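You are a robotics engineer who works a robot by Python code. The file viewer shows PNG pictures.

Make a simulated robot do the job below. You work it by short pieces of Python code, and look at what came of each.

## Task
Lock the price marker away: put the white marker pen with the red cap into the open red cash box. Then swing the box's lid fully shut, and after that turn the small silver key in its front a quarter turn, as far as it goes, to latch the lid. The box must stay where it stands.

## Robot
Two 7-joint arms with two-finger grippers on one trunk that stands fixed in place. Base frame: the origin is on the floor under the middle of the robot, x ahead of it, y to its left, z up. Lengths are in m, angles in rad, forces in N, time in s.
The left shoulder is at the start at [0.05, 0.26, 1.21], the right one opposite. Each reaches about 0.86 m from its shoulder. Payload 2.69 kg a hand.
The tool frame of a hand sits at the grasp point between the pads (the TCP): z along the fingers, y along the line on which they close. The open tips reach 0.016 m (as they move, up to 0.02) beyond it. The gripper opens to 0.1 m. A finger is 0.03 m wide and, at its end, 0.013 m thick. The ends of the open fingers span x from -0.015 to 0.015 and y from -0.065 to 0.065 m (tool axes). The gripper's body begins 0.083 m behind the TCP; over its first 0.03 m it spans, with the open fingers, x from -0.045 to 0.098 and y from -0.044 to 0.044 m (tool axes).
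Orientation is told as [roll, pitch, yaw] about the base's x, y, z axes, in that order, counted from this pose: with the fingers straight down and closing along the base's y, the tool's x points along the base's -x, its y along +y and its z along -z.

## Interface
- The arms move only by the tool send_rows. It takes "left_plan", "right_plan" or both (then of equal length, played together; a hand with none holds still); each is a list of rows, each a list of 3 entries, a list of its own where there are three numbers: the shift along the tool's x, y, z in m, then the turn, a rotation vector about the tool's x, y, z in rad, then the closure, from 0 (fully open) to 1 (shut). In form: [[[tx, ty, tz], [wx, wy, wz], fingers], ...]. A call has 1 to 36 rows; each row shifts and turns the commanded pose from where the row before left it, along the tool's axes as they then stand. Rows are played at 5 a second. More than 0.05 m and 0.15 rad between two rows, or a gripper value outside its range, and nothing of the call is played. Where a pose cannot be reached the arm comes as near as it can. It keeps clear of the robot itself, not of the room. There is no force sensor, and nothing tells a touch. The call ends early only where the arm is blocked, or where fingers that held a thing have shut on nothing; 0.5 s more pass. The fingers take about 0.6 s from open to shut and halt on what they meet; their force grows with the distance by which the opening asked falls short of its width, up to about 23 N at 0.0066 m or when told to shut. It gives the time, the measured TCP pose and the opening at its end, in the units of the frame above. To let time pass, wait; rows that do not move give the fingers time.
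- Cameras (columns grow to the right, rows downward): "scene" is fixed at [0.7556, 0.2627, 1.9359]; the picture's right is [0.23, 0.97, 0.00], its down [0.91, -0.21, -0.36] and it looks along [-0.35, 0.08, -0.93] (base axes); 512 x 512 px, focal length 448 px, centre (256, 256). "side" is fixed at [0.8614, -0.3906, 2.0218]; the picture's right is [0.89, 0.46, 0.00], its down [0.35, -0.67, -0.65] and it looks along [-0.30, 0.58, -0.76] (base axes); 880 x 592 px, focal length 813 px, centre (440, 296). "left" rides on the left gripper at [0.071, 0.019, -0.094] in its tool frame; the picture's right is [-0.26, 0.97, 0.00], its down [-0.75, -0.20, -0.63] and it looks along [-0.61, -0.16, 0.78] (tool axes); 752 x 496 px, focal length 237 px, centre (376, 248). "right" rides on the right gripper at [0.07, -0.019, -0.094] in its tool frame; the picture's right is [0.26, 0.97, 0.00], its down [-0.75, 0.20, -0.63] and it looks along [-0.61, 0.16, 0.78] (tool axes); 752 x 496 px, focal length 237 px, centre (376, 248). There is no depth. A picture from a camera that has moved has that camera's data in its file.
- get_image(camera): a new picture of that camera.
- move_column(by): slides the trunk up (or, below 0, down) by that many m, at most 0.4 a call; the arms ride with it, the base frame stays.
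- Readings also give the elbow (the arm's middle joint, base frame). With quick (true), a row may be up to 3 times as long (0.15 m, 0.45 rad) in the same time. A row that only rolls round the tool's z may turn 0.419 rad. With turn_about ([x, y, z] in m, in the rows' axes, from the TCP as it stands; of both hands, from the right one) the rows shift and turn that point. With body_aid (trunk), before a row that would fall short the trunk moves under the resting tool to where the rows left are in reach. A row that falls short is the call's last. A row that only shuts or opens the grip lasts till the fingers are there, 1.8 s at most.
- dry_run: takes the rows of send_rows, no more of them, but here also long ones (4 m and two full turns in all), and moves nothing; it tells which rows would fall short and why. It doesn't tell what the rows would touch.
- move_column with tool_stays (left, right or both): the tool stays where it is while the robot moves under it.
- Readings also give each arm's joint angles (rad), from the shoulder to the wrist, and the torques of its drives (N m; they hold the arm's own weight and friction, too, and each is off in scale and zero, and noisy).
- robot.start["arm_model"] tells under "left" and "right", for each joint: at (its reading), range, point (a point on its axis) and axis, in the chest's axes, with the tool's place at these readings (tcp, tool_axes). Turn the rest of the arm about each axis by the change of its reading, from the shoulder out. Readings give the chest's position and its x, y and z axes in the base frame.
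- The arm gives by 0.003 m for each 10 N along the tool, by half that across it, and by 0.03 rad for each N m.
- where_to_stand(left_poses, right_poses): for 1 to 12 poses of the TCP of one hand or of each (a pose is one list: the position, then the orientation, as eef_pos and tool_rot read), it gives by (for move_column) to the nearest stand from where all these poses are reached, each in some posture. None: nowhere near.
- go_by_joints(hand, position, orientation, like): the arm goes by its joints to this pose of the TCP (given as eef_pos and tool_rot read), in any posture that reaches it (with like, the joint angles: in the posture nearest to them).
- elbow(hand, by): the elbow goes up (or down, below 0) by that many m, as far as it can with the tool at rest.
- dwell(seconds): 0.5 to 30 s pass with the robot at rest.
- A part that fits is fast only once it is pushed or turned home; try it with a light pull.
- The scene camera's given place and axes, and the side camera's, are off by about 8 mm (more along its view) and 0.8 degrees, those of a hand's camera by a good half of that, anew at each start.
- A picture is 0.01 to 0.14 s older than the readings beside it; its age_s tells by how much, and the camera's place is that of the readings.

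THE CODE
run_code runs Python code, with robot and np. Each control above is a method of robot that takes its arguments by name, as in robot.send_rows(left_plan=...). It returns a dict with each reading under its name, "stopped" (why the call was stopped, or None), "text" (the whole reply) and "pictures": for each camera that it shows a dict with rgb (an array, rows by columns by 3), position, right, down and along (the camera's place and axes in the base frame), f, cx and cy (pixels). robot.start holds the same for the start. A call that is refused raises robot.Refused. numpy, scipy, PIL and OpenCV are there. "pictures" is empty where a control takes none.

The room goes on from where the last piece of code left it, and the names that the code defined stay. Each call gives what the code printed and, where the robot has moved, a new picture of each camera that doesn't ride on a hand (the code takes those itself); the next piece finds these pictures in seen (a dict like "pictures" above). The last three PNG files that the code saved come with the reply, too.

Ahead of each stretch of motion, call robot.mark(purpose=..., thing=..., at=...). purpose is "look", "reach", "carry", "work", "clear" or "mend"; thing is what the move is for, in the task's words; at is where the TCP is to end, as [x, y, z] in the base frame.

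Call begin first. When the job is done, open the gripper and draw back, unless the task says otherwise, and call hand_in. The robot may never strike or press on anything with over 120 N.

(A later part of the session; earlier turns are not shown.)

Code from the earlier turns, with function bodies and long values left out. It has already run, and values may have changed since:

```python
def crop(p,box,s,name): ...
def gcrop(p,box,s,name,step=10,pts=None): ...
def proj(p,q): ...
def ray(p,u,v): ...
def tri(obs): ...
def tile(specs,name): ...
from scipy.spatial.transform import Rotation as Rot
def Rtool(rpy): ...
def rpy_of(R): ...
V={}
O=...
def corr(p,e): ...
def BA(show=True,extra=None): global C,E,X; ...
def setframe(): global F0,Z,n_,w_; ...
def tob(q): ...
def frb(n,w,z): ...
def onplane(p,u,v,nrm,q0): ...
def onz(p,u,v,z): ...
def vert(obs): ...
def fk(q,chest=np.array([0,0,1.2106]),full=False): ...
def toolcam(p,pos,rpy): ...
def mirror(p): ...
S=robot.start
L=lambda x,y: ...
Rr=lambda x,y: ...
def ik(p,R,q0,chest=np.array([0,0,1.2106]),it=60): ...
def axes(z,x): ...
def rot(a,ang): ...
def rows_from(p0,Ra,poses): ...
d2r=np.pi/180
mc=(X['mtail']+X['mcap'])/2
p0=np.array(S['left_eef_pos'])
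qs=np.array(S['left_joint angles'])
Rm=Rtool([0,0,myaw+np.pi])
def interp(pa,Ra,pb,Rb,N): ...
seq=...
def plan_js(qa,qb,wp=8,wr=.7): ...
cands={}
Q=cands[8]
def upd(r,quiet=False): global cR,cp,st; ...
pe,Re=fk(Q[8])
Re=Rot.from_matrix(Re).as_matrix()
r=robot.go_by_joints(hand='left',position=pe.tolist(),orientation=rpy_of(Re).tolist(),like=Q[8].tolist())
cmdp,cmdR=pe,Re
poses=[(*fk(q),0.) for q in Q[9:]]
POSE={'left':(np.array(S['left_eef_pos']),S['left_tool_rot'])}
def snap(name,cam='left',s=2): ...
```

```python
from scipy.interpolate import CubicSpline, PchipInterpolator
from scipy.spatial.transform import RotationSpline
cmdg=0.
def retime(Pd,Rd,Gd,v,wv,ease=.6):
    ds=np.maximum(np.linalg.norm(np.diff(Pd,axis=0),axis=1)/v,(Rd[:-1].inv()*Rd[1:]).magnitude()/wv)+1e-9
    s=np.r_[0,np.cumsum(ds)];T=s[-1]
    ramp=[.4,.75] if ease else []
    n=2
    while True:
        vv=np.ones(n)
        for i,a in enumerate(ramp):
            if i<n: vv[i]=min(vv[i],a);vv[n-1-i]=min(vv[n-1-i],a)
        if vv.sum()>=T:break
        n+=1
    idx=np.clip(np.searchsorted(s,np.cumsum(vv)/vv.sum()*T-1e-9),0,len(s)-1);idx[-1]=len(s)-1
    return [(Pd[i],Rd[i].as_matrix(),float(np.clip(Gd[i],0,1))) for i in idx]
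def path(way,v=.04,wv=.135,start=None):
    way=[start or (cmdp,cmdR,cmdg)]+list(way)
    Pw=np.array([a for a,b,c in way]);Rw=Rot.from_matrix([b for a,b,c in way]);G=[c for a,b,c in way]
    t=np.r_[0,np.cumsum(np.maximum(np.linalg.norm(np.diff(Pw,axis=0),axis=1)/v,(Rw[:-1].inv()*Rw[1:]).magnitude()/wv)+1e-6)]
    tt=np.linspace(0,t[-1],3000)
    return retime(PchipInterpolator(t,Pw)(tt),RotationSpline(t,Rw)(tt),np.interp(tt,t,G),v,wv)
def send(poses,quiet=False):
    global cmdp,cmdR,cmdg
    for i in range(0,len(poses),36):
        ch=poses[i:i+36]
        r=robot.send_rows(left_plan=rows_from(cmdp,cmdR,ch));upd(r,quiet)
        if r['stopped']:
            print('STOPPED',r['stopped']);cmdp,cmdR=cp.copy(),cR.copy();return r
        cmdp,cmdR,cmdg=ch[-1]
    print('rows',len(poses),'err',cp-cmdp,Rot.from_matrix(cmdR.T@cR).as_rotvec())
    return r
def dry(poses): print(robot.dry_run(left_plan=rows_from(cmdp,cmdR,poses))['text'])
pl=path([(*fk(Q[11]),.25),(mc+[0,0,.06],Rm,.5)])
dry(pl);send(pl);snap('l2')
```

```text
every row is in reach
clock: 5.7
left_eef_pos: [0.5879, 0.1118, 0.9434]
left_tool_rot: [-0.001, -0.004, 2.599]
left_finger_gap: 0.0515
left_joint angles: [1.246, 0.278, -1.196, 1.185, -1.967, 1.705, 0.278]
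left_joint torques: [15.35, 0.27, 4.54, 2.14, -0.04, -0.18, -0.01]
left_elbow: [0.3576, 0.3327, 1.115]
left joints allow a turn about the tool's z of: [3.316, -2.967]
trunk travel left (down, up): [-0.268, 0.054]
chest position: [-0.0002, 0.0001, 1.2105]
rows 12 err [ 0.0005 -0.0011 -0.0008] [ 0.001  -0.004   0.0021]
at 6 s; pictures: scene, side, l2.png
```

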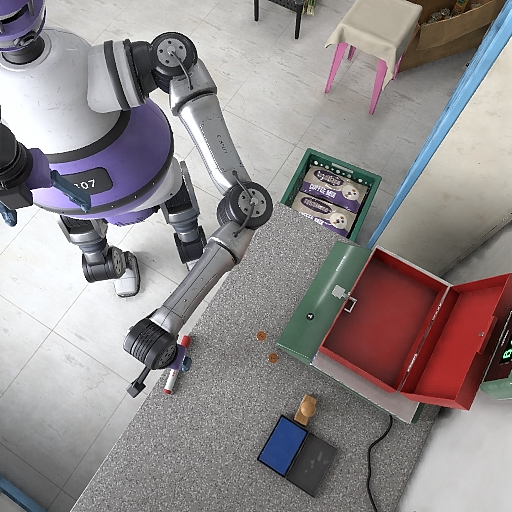

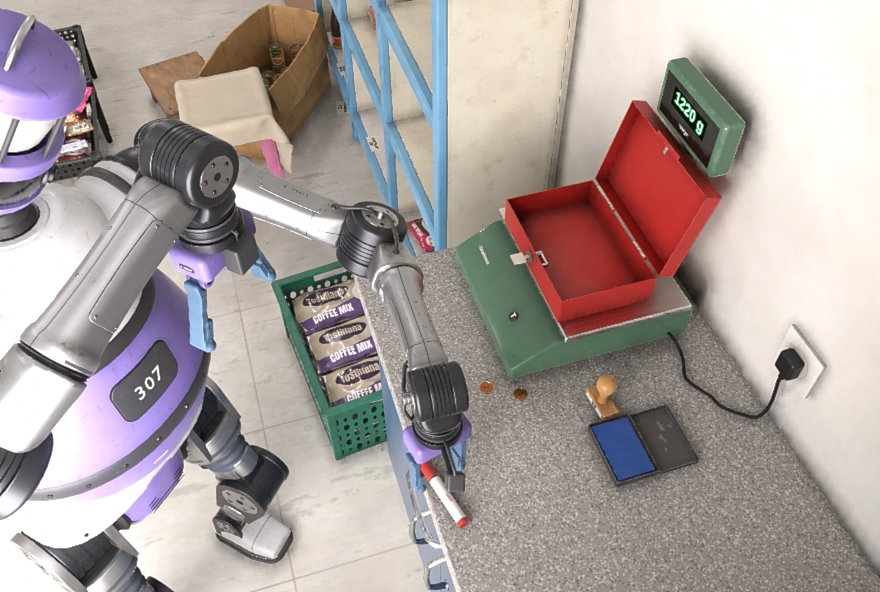

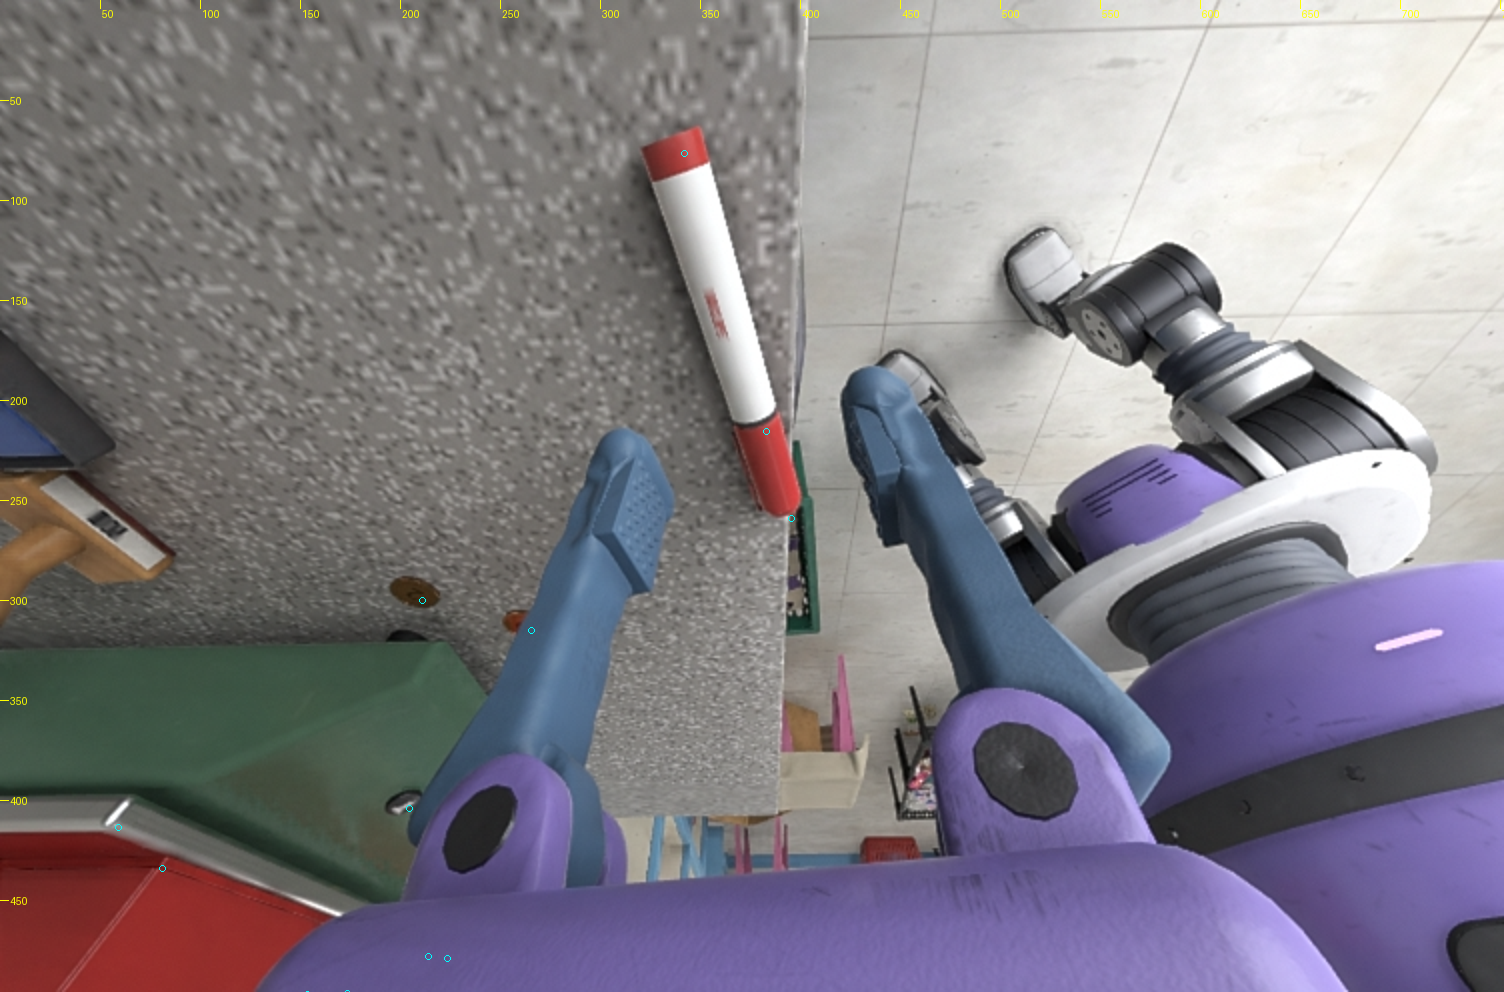

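```python
for v,d in dict(l1=dict(mtail=(280.5,145),mj=(324.5,152.5),mcap=(354.5,158.5),c1=(365.5,266.5),c2=(340,280.5),T=(375,349.5),pFR=(300.5,347),FRb=(314.5,364),kFR=(384,419)),
                l2=dict(mtail=(335.5,69),mj=(378,208.5),mcap=(391.5,254),c2=(207.5,295.5),T=(202.5,401.5))).items():
    for k,uv in d.items():O[k][v]=uv
SYM=[(L(1028,705),L(210,793),Rr(1168,795),Rr(312,713)),(L(925,237),L(315,375),Rr(1068,368),Rr(438,232)),(L(925,357),L(380,455),Rr(1000,450),Rr(441,348))]
def extra(Xx,Cc):
    TL=toolcam(Cc['left'],np.array(S['left_eef_pos']),S['left_tool_rot']);TR=toolcam(Cc['right'],np.array(S['right_eef_pos']),S['right_tool_rot'])
    r=[]
    for a,b,c,d in SYM:
        ob=[(TL,*a),(mirror(TL),*b),(TR,*c),(mirror(TR),*d)];q=tri(ob)[0]
        r+=[(proj(p,q)-[uu,vv])/1.0 for p,uu,vv in ob]
    r.append(np.array([Xx['FLt'][2]-Xx['FRt'][2],Xx['HL'][2]-Xx['HR'][2],Xx['LidL'][2]-Xx['LidR'][2],Xx['c1'][2]-Xx['c2'][2],Xx['mcap'][2]-Xx['mtail'][2]])/.001)
    return np.concatenate(r)
BA(extra=extra);setframe()
# marker diameter from l2
for a,b in [((652,183),(709,163)),((731,420),(777,409))]:
    print(np.linalg.norm(onz(C['l2'],a[0]/2,a[1]/2,X['mj'][2])-onz(C['l2'],b[0]/2,b[1]/2,X['mj'][2])))
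T2=toolcam(C['l2'],*POSE['l2'])
print(tri([(T2,1026/2,769/2),(mirror(T2),480/2,828/2)]),tri([(T2,872/2,366/2),(mirror(T2),622/2,429/2)]))
gcrop(V['l2'][0],(270,160,500,320),6,'a.png')
```

```text
scene [-0.0003  0.0018 -0.0028 -0.014  -0.0002  0.0026]
side [ 0.0003  0.002  -0.0071 -0.0072 -0.0066 -0.0017]
left [-0.0009  0.0015 -0.0014  0.002   0.0013  0.0023]
right [-0.0001  0.0009 -0.0003 -0.0085  0.0019 -0.0007]
FLt [0.4719 0.5979 1.0301] [0.0011 0.0014 0.0018] {'side': [0.1, 0.0], 'scene': [0.1, 0.1], 'right': [0.2, 0.6], 'left': [-0.5, -0.5]}
FRt [0.6472 0.4236 1.0302] [0.001  0.0011 0.0017] {'side': [-0.2, -0.0], 'scene': [0.5, 0.2], 'right': [0.1, -0.2], 'left': [-0.4, 0.2]}
HL [0.5907 0.718  1.0315] [0.0014 0.0018 0.0019] {'side': [-0.6, 0.2], 'scene': [-0.2, 0.7], 'right': [-0.2, -0.0], 'left': [1.0, 0.2]}
HR [0.7665 0.5424 1.0314] [0.0013 0.0015 0.0019] {'side': [0.1, 0.1], 'scene': [-0.1, -0.0], 'right': [0.2, 0.0]}
LidL [0.6224 0.7507 1.1944] [0.0016 0.0019 0.0018] {'side': [0.0, -0.3], 'scene': [0.7, 0.0], 'right': [0.3, 0.6], 'left': [-1.3, -1.1]}
LidR [0.7979 0.5743 1.1941] [0.0015 0.0016 0.0018] {'side': [0.2, -0.3], 'scene': [-0.4, 0.2], 'right': [0.3, -0.0]}
LidTR [0.8178 0.5943 1.1863] [0.0016 0.0025 0.003 ] {'side': [0.5, 0.1], 'scene': [-0.2, -0.4]}
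T [0.5664 0.4322 0.9365] [0.0008 0.0009 0.0013] {'side': [0.1, -0.0], 'scene': [-0.1, -0.1], 'right': [-0.0, -0.1], 'left': [-0.0, 0.2], 'l1': [0.1, 0.0], 'l2': [-0.0, -0.1]}
c1 [0.5725 0.3178 0.8726] [0.0008 0.0009 0.0014] {'side': [-0.1, 0.1], 'scene': [-0.1, -0.0], 'right': [0.1, 0.1], 'left': [-0.0, 0.2], 'l1': [0.0, 0.2]}
c2 [0.6297 0.3325 0.8728] [0.0008 0.001  0.0013] {'side': [0.4, 0.6], 'scene': [0.1, 0.1], 'left': [0.0, 0.3], 'l1': [-0.1, 0.3], 'l2': [0.4, 0.3]}
FLb [0.4712 0.5983 0.978 ] [0.0012 0.0017 0.0022] {'right': [-0.3, 0.0], 'left': [-0.3, -0.3], 'side': [0.2, -0.5]}
FRb [0.6493 0.4235 0.9765] [0.0011 0.0012 0.0018] {'side': [-0.4, 0.6], 'scene': [0.4, -0.4], 'left': [0.4, -0.9], 'l1': [-0.9, 0.1]}
kFL [0.5263 0.4952 1.009 ] [0.0011 0.0016 0.0022] {'side': [0.4, -0.1], 'scene': [-0.3, -0.2], 'right': [0.0, -0.2]}
kFR [0.5427 0.4783 1.0084] [0.0009 0.0012 0.0017] {'side': [0.3, -0.4], 'scene': [-0.1, -0.4], 'right': [0.4, -0.4], 'left': [0.1, -0.4], 'l1': [-0.6, -0.4]}
kBL [0.5412 0.5096 1.0101] [0.0014 0.0022 0.0034] {'side': [-0.1, -0.0], 'scene': [0.0, 0.1]}
kBR [0.5583 0.493  1.0089] [0.0014 0.0022 0.0034] {'side': [0.3, 0.1], 'scene': [-0.1, -0.3]}
lock [0.5576 0.5072 1.0115] [0.0012 0.0023 0.0026] {'side': [0.0, -0.2], 'right': [-0.2, -0.1]}
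mcap [0.5342 0.148  0.8817] [0.0008 0.0007 0.0013] {'scene': [0.6, -0.2], 'side': [-0.8, 0.0], 'right': [0.7, 0.2], 'left': [0.2, 0.3], 'l1': [-1.3, 0.8], 'l2': [0.6, -0.2]}
mtail [0.6501 0.079  0.8823] [0.0007 0.0008 0.0014] {'scene': [-0.3, 0.3], 'side': [0.2, -0.6], 'right': [0.6, 0.4], 'left': [-0.0, -0.6], 'l1': [1.8, -0.6], 'l2': [-0.1, -0.3]}
mj [0.5759 0.1225 0.8851] [0.0007 0.0007 0.0013] {'scene': [-0.3, 0.6], 'side': [0.8, -0.2], 'right': [0.1, 0.6], 'left': [-0.3, -0.1], 'l1': [0.5, 0.3], 'l2': [0.5, 0.1]}
pFR [0.6708 0.4002 0.9699] [0.0011 0.0011 0.0017] {'side': [-0.8, 1.3], 'scene': [0.1, 0.1], 'left': [0.3, -0.6], 'l1': [-0.5, 1.0]}
pFL [0.4482 0.6216 0.9753] [0.0012 0.0017 0.0022] {'side': [-0.2, -0.1], 'right': [-0.2, 0.2], 'left': [0.1, -0.1]}
pBR [0.8307 0.5622 0.9715] [0.0015 0.0024 0.0036] {'side': [-0.1, -0.0], 'scene': [0.1, 0.1]}
dTL [0.6716 0.7329 1.2794] [0.0017 0.0019 0.0017] {'side': [-0.2, -0.1], 'right': [-0.3, -0.5], 'left': [0.3, 0.5]}
dTR [0.7809 0.6239 1.2807] [0.0017 0.0022 0.0019] {'side': [0.0, 0.1], 'right': [0.1, 0.0]}
dBR [0.7817 0.6249 1.2065] [0.0015 0.0018 0.002 ] {'side': [0.0, -0.3], 'right': [-0.4, -0.1], 'scene': [-0.0, -0.1]}
dBL [0.6712 0.7333 1.2054] [0.0017 0.0019 0.0018] {'side': [-0.2, 0.4], 'right': [-0.2, -0.1], 'left': [0.4, 0.3]}
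0.01650669966358922
0.01761954349843649
(array([ 0.0147,  0.0305, -0.0779]), [array([0.1, 0.4]), array([ 0.1, -0.3])]) (array([0.0137, 0.0344, 0.0167]), [array([0.1, 0.3]), array([-0.1, -0.3])])
at 6 s; pictures: a.png
```

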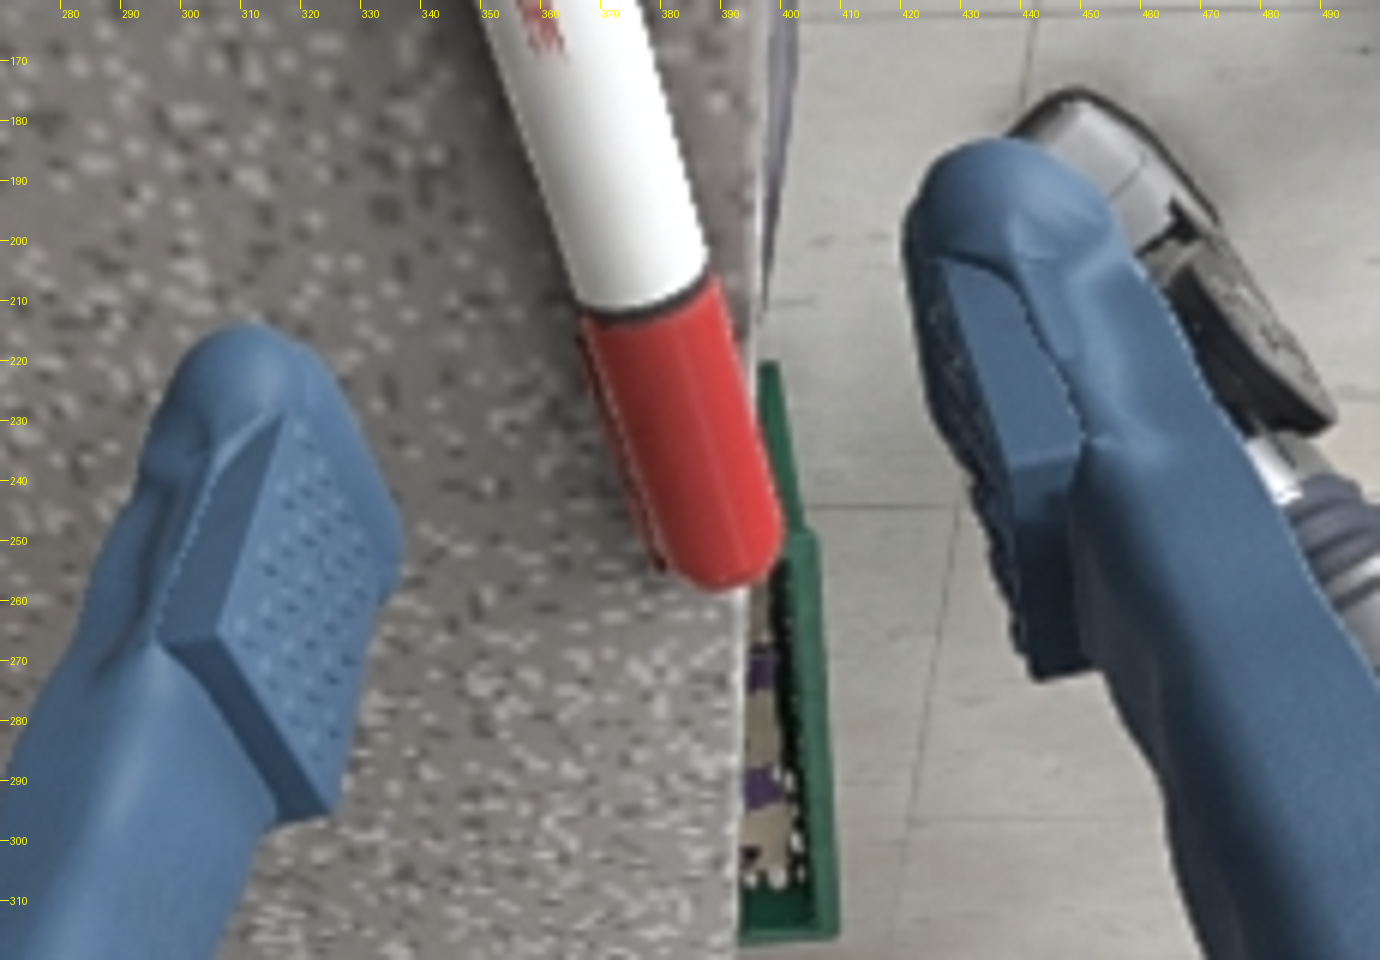

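```python
import cv2
def ortho(p,org,ax1,ax2,n1,n2,res):
    a,b=np.meshgrid(np.arange(n1)*res,np.arange(n2)*res)
    d=org+a[...,None]*ax1+b[...,None]*ax2-p['position'];z=d@p['along']
    uu=p['cx']+p['f']*(d@p['right'])/z-.5;vv=p['cy']+p['f']*(d@p['down'])/z-.5
    return cv2.remap(p['rgb'],uu.astype('f4'),vv.astype('f4'),cv2.INTER_CUBIC)
def hp(im):
    g=im.astype('f4').mean(2);return cv2.GaussianBlur(g,(0,0),2)-cv2.GaussianBlur(g,(0,0),10)
for z in np.arange(.864,.881,.002):
    a=hp(ortho(C['l2'],frb(-.22,-.36,z),n_,w_,160,200,.0005));out=[]
    for v in('l1','side','scene'):
        b=hp(ortho(C[v],frb(-.23,-.37,z),n_,w_,200,240,.0005))
        m=cv2.matchTemplate(b,a,cv2.TM_CCOEFF_NORMED);_,mx,_,loc=cv2.minMaxLoc(m);out.append((round(mx,2),(np.array(loc)-20)*.5))
    print(round(z,3),out)
```

```text
0.864 [(0.82, array([-1.5, -8.5])), (0.69, array([-2.5,  0. ])), (0.65, array([-5., -4.]))]
0.866 [(0.86, array([-1. , -6.5])), (0.79, array([-2. , -0.5])), (0.74, array([-4. , -3.5]))]
0.868 [(0.87, array([-0.5, -4.5])), (0.86, array([-1.5, -0.5])), (0.81, array([-2.5, -2.5]))]
0.87 [(0.89, array([-0.5, -2. ])), (0.9, array([-1., -1.])), (0.86, array([-1.5, -2. ]))]
0.872 [(0.9, array([0., 0.])), (0.91, array([-0.5, -1. ])), (0.87, array([ 0., -1.]))]
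0.874 [(0.88, array([0.5, 2. ])), (0.87, array([ 0., -1.])), (0.83, array([ 1. , -0.5]))]
0.876 [(0.85, array([0.5, 4. ])), (0.81, array([ 1. , -1.5])), (0.77, array([2.5, 0.5]))]
0.878 [(0.81, array([1. , 6.5])), (0.72, array([ 1.5, -1.5])), (0.68, array([4., 1.]))]
0.88 [(0.75, array([1.5, 8.5])), (0.6, array([ 2. , -1.5])), (0.57, array([5., 2.]))]
at 6 s; pictures: none, as the robot has not moved
```

```python
mc=(X['mtail']+X['mcap'])/2;md=X['mtail']-X['mcap'];md[2]=0;md/=np.linalg.norm(md)
g=mc+.002*md;g[2]=.8932;print(g)
robot.mark(purpose='reach',thing='white marker pen with the red cap',at=g.tolist())
pl=path([(g,Rm,.55)],v=.018)+[(g,Rm,1.0)]
send(pl);snap('l3')
```

```text
[0.5939 0.1125 0.8932]
clock: 7.6
left_eef_pos: [0.5944, 0.1127, 0.8917]
left_tool_rot: [-0.002, 0.002, 2.599]
left_finger_gap: 0.0162
left_joint angles: [1.189, 0.255, -1.234, 1.103, -2.007, 1.602, 0.236]
left_joint torques: [15.33, -0.04, 4.61, 2.22, 0.01, -0.12, 0.02]
left_elbow: [0.3522, 0.3263, 1.0949]
left joints allow a turn about the tool's z of: [3.142, -3.142]
trunk travel left (down, up): [-0.268, 0.054]
chest position: [-0.0004, 0.0003, 1.2105]
rows 6 err [ 0.0005  0.0002 -0.0015] [0.002  0.002  0.0021]
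at 8 s; pictures: scene, side, l3.png
```

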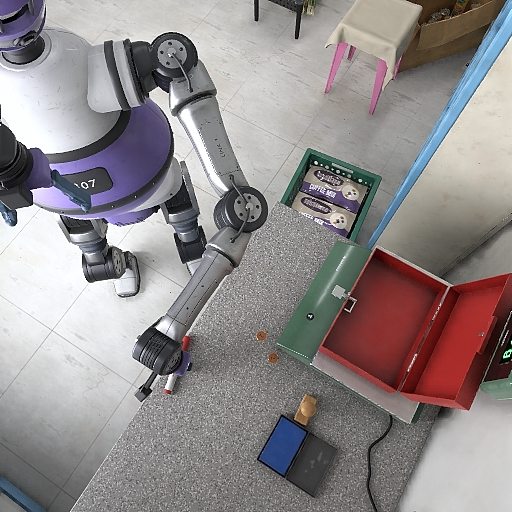

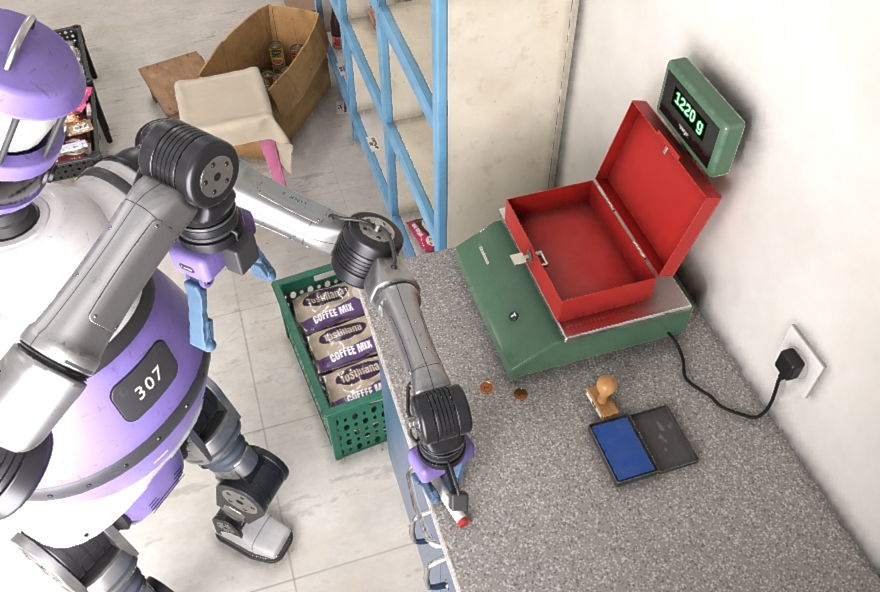

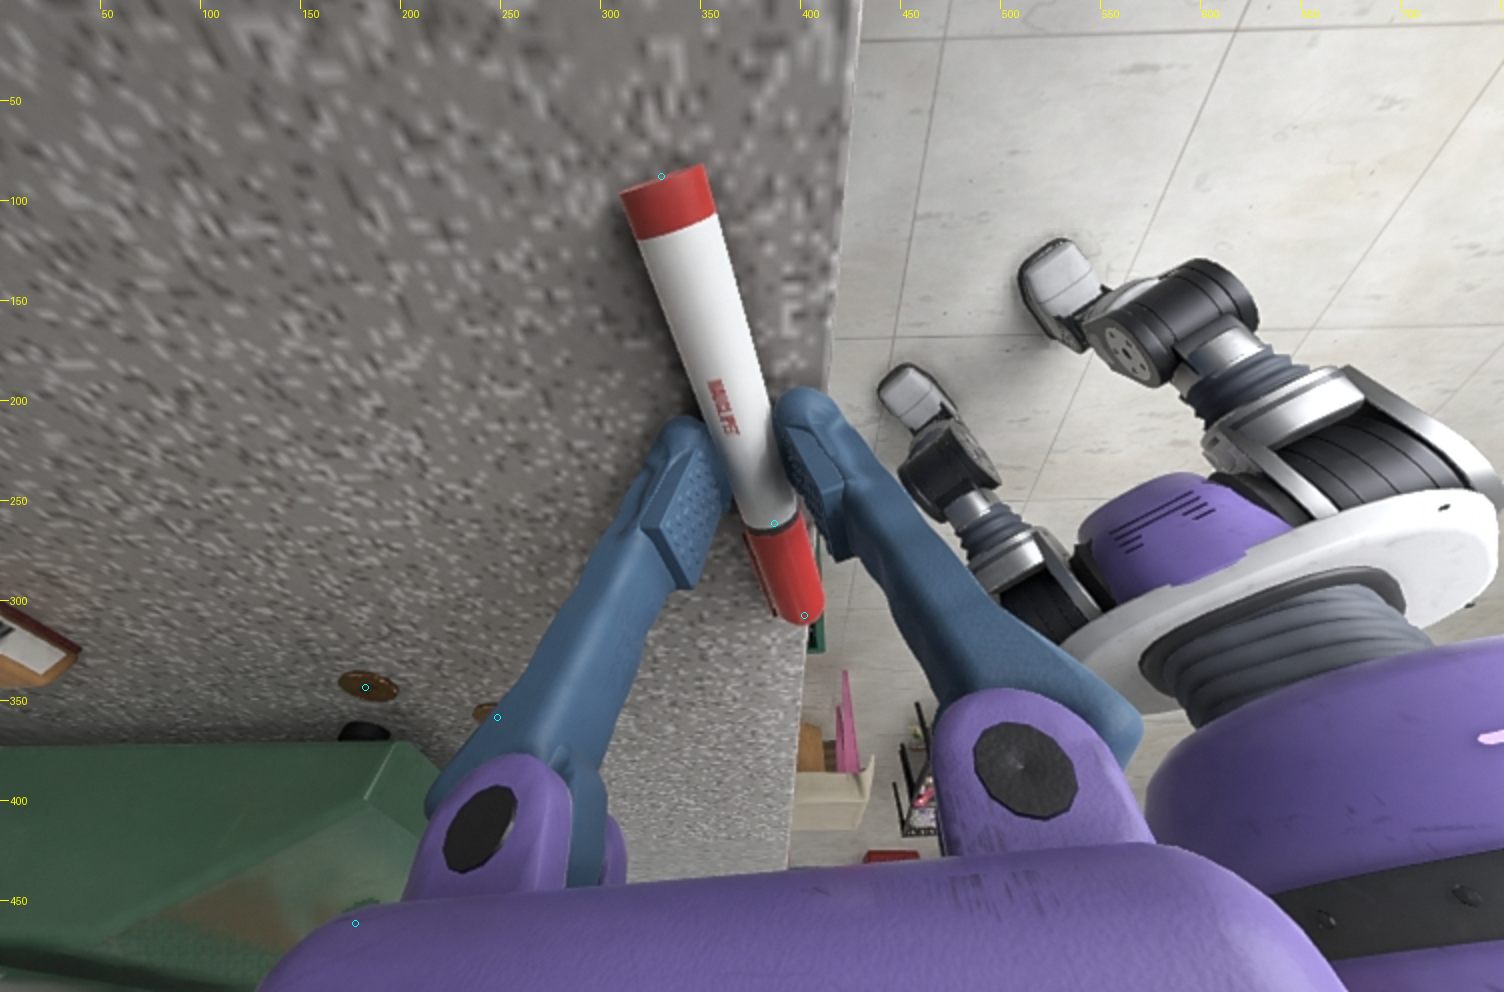

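```python
print(n_,F0)
Rb=axes(-Z*np.cos(7*d2r)+n_*np.sin(7*d2r),-w_)
robot.mark(purpose='carry',thing='white marker pen with the red cap, into the red cash box',at=frb(.08,0,1.002).tolist())
b=tob(g)
pl=path([(frb(b[0]+.02,b[1]+.012,.96),Rm,1),(frb(-.09,-.15,1.08),interp(g,Rm,g,Rb,2)[0][1],1),(frb(.045,-.025,1.09),Rb,1),(frb(.073,0,1.055),Rb,1)],v=.04)
for p,R,_ in pl:print(tob(p))
dry(pl+[(frb(.08,0,1.0),Rb,1)])
```

```text
[ 0.7068  0.7074 -0.    ] [0.5596 0.5107 0.    ]
[-0.2541 -0.3045  0.9084]
[-0.2465 -0.3006  0.936 ]
[-0.2324 -0.2892  0.9699]
[-0.2134 -0.271   0.9982]
[-0.1917 -0.2497  1.0222]
[-0.1682 -0.2267  1.0426]
[-0.1435 -0.2023  1.0594]
[-0.1175 -0.1767  1.0724]
[-0.0904 -0.1503  1.0799]
[-0.0625 -0.1239  1.0834]
[-0.0343 -0.0976  1.0861]
[-0.0059 -0.0714  1.0882]
[ 0.0227 -0.0453  1.0896]
[ 0.051  -0.0196  1.0878]
[ 0.066  -0.0062  1.0673]
[0.073 0.    1.055]
every row is in reach
at 8 s; pictures: scene, side
```

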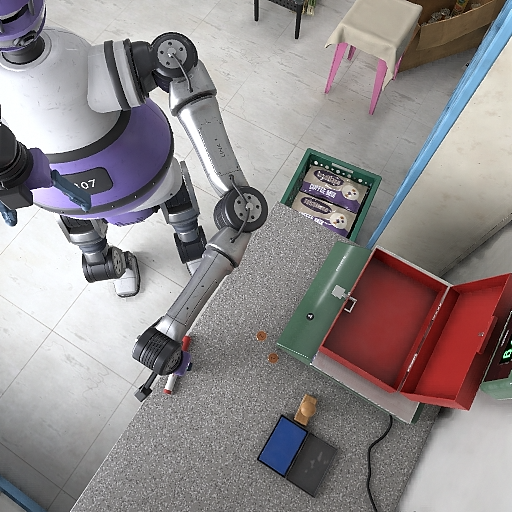

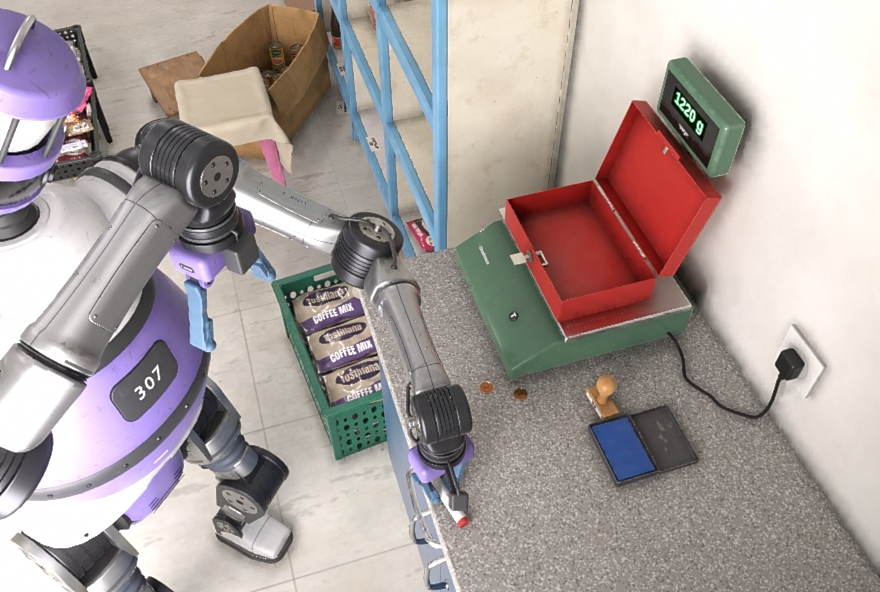

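```python
def snap(name,cam='left',s=2):
    r=robot.get_image(camera=cam);p=r['pictures'][cam];V[name]=(p,cam);C[name]=corr(p,E[cam]);POSE[name]=(cp.copy(),st['left_tool_rot'])
    if s: gcrop(C[name],(0,0,p['rgb'].shape[1],p['rgb'].shape[0]),s,name+'.png',step=50,pts=[x for k,x in X.items() if (x-p['position'])@p['along']>0.02 and k[0]!='m'])
    return p
send(pl);snap('l4')
```

```text
clock: 11.2
left_eef_pos: [0.6111, 0.5639, 1.0554]
left_tool_rot: [-0.123, -0.002, 2.36]
left_finger_gap: 0.0162
left_joint angles: [1.525, 0.857, -1.258, 0.792, -1.871, 1.653, -0.881]
left_joint torques: [13.77, 1.2, 3.75, 1.45, -0.11, -0.24, 0.02]
left_elbow: [0.2756, 0.4969, 1.2058]
left joints allow a turn about the tool's z of: [2.094, -3.84]
trunk travel left (down, up): [-0.268, 0.054]
chest position: [-0.0003, 0.0004, 1.2111]
rows 16 err [-0.0001  0.0015  0.0004] [ 0.0008 -0.0024 -0.0031]
at 11 s; pictures: scene, side, l4.png
```

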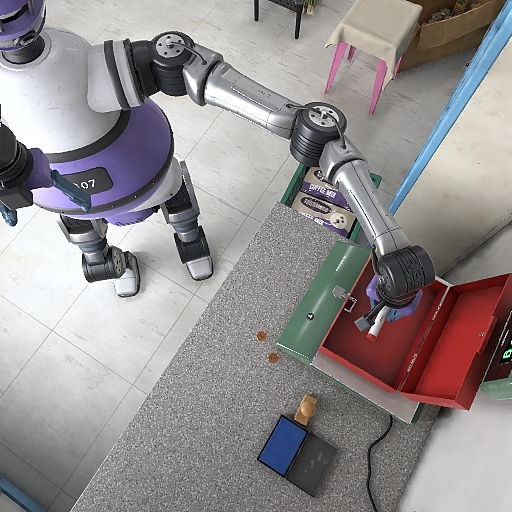

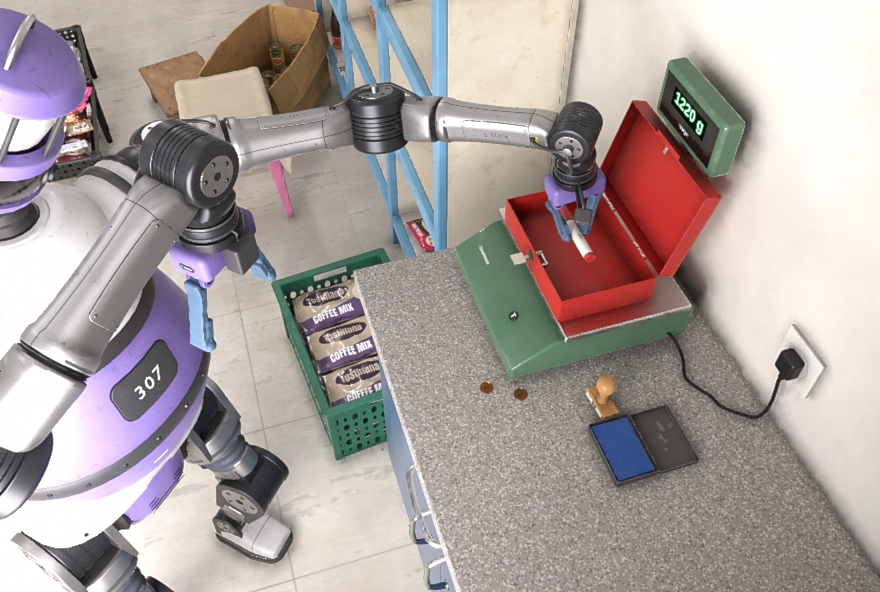

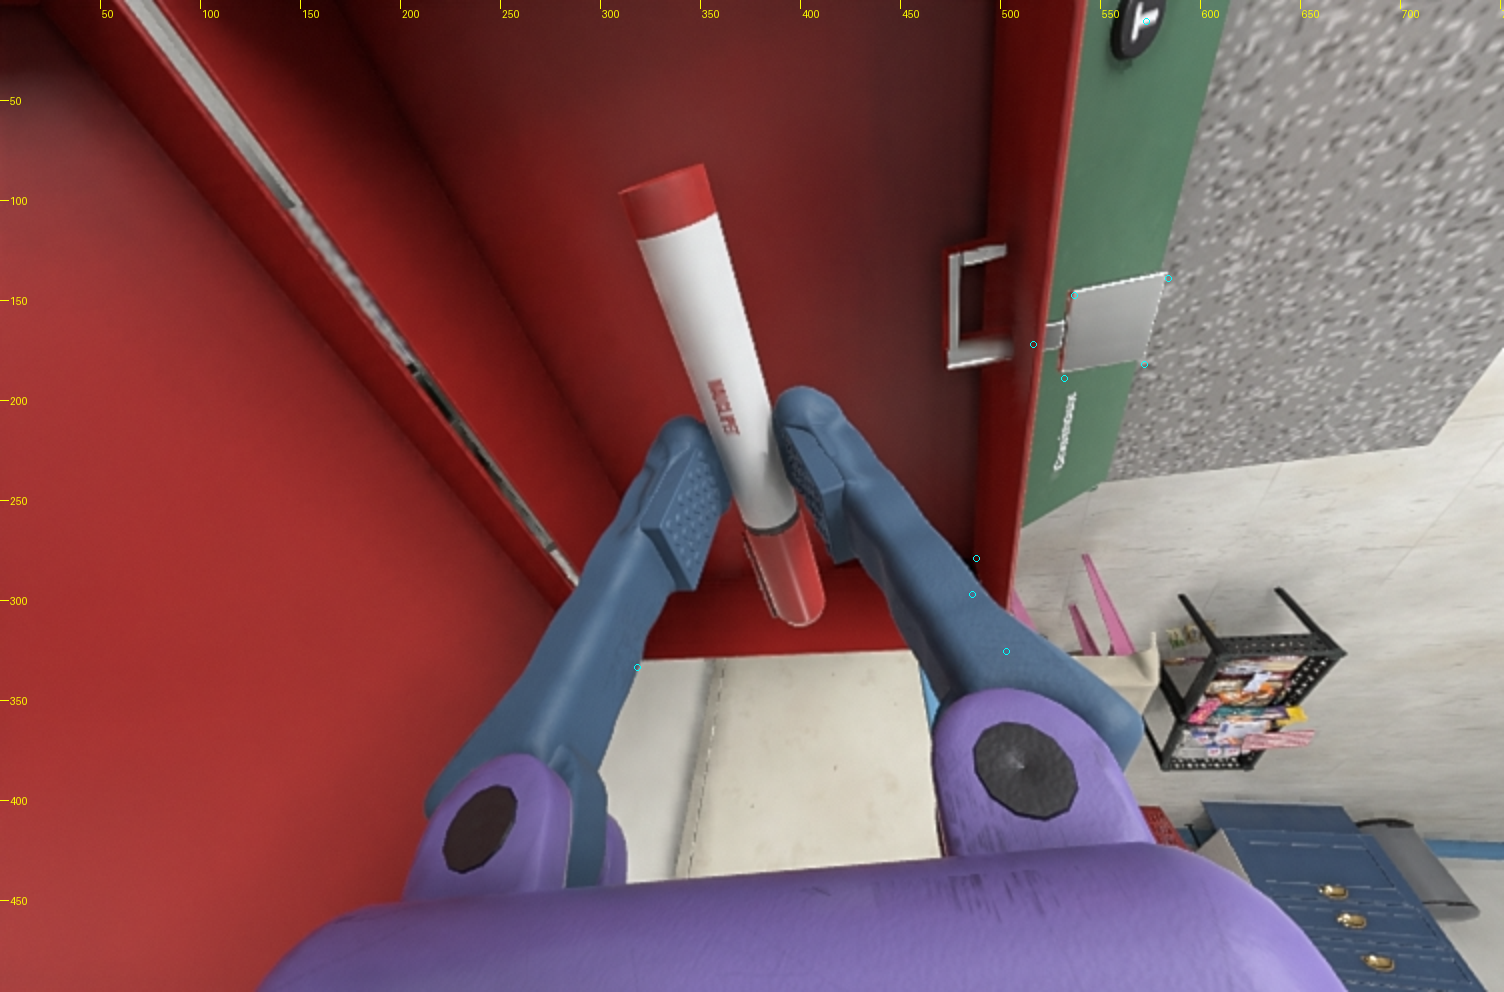

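```python
for k,uv in dict(kFR=(1168/2,272/2),kFL=(1143/2,360/2),kBR=(1072/2,291/2),kBL=(1062/2,372/2),T=(1143/2,19/2)).items():O[k]['l4']=uv
O['c2']['l3']=(368/2,686/2)
BA(show=False,extra=extra);setframe();print(n_,F0)
for k in X:print(k,tob(X[k]))
for uv in [(345,0),(480,245),(622,498)]:print('floor',[tob(onplane(C['l4'],uv[0]/2,uv[1]/2,n_,frb(nn,0,0))) for nn in(.161,.164)])
for uv in [(190,0),(460,395),(587,575)]:print('backrim',tob(onz(C['l4'],uv[0]/2,uv[1]/2,1.0305)))
for uv in [(995,10),(978,500)]:print('floorfront',tob(onz(C['l4'],uv[0]/2,uv[1]/2,.979)))
gcrop(C['l4'],(450,100,610,210),8,'a.png')
```

```text
[ 0.7087  0.7055 -0.    ] [0.5601 0.5106 0.    ]
FLt [-0.0003  0.1236  1.0298]
FRt [ 0.0003 -0.1236  1.0299]
HL [0.1685 0.1246 1.0311]
HR [ 0.1686 -0.1239  1.031 ]
LidL [0.2141 0.1251 1.194 ]
LidR [ 0.2133 -0.1237  1.1935]
LidTR [ 0.2416 -0.1235  1.1857]
T [-0.0506 -0.0598  0.9358]
c1 [-0.1274 -0.1454  0.8726]
c2 [-0.0767 -0.1753  0.8728]
FLb [-0.0006  0.1245  0.9777]
FRb [ 0.0017 -0.125   0.9762]
kFL [-0.0344  0.0125  1.0085]
kFR [-0.035  -0.0112  1.0082]
kBL [-0.0137  0.0117  1.0093]
kBR [-0.0134 -0.0115  1.0084]
lock [-0.0039 -0.0012  1.0112]
mcap [-0.2743 -0.2383  0.8817]
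mtail [-0.2411 -0.3688  0.8823]
mj [-0.2629 -0.2857  0.8852]
pFR [ 0.0005 -0.1567  0.9696]
pFL [-0.0003  0.1573  0.975 ]
pBR [ 0.2278 -0.1552  0.971 ]
dTL [0.2362 0.0776 1.279 ]
dTR [ 0.2364 -0.0767  1.28  ]
dBR [ 0.2376 -0.0764  1.2058]
dBL [0.2362 0.0782 1.205 ]
floor [array([ 0.161 , -0.1179,  0.9817]), array([ 0.164 , -0.1191,  0.9775])]
floor [array([ 0.161 , -0.0582,  0.9827]), array([ 0.164 , -0.0579,  0.9785])]
floor [array([0.161 , 0.0557, 0.9829]), array([0.164 , 0.0588, 0.9787])]
backrim [ 0.157  -0.1118  1.0305]
backrim [ 0.1595 -0.0269  1.0305]
backrim [0.1601 0.0564 1.0305]
floorfront [ 0.0012 -0.0721  0.979 ]
floorfront [-0.0003  0.086   0.979 ]
at 11 s; pictures: a.png
```

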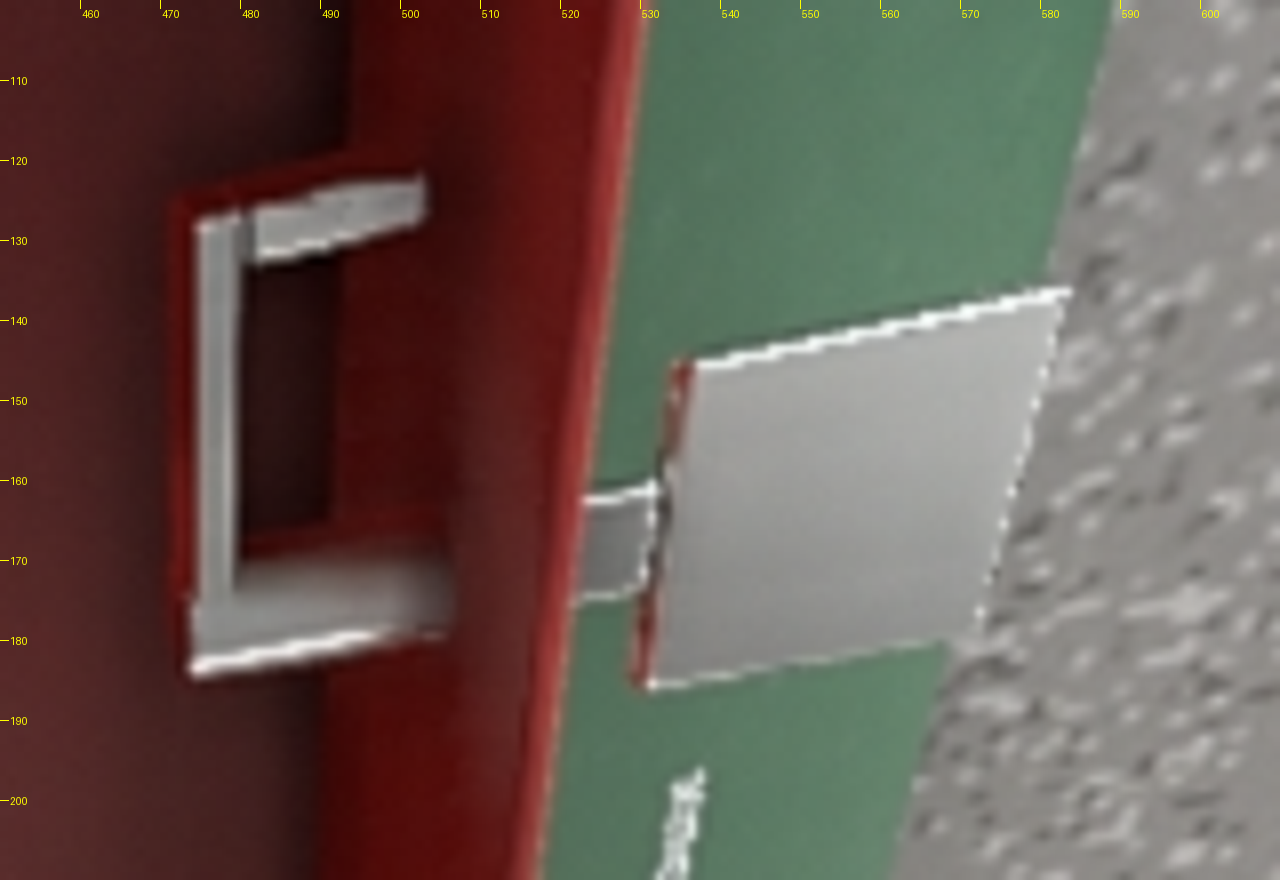

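```python
Rb2=axes(-Z*np.cos(4*d2r)+n_*np.sin(4*d2r),-w_)
pl=path([(frb(.078,0,1.003),Rb2,1)],v=.018);send(pl);snap('l5')
```

```text
clock: 12.5
left_eef_pos: [0.6155, 0.5668, 1.0017]
left_tool_rot: [-0.071, 0.004, 2.353]
left_finger_gap: 0.0162
left_joint angles: [1.454, 0.798, -1.258, 0.649, -1.841, 1.581, -0.96]
left_joint torques: [14.62, 1.97, 3.24, 1.31, -0.08, -0.21, 0.01]
left_elbow: [0.2924, 0.4841, 1.1883]
left joints allow a turn about the tool's z of: [1.92, -4.014]
trunk travel left (down, up): [-0.268, 0.054]
chest position: [-0.0004, 0.0004, 1.2111]
rows 5 err [ 0.0001  0.0012 -0.0013] [0.0012 0.0041 0.0006]
at 13 s; pictures: scene, side, l5.png
```

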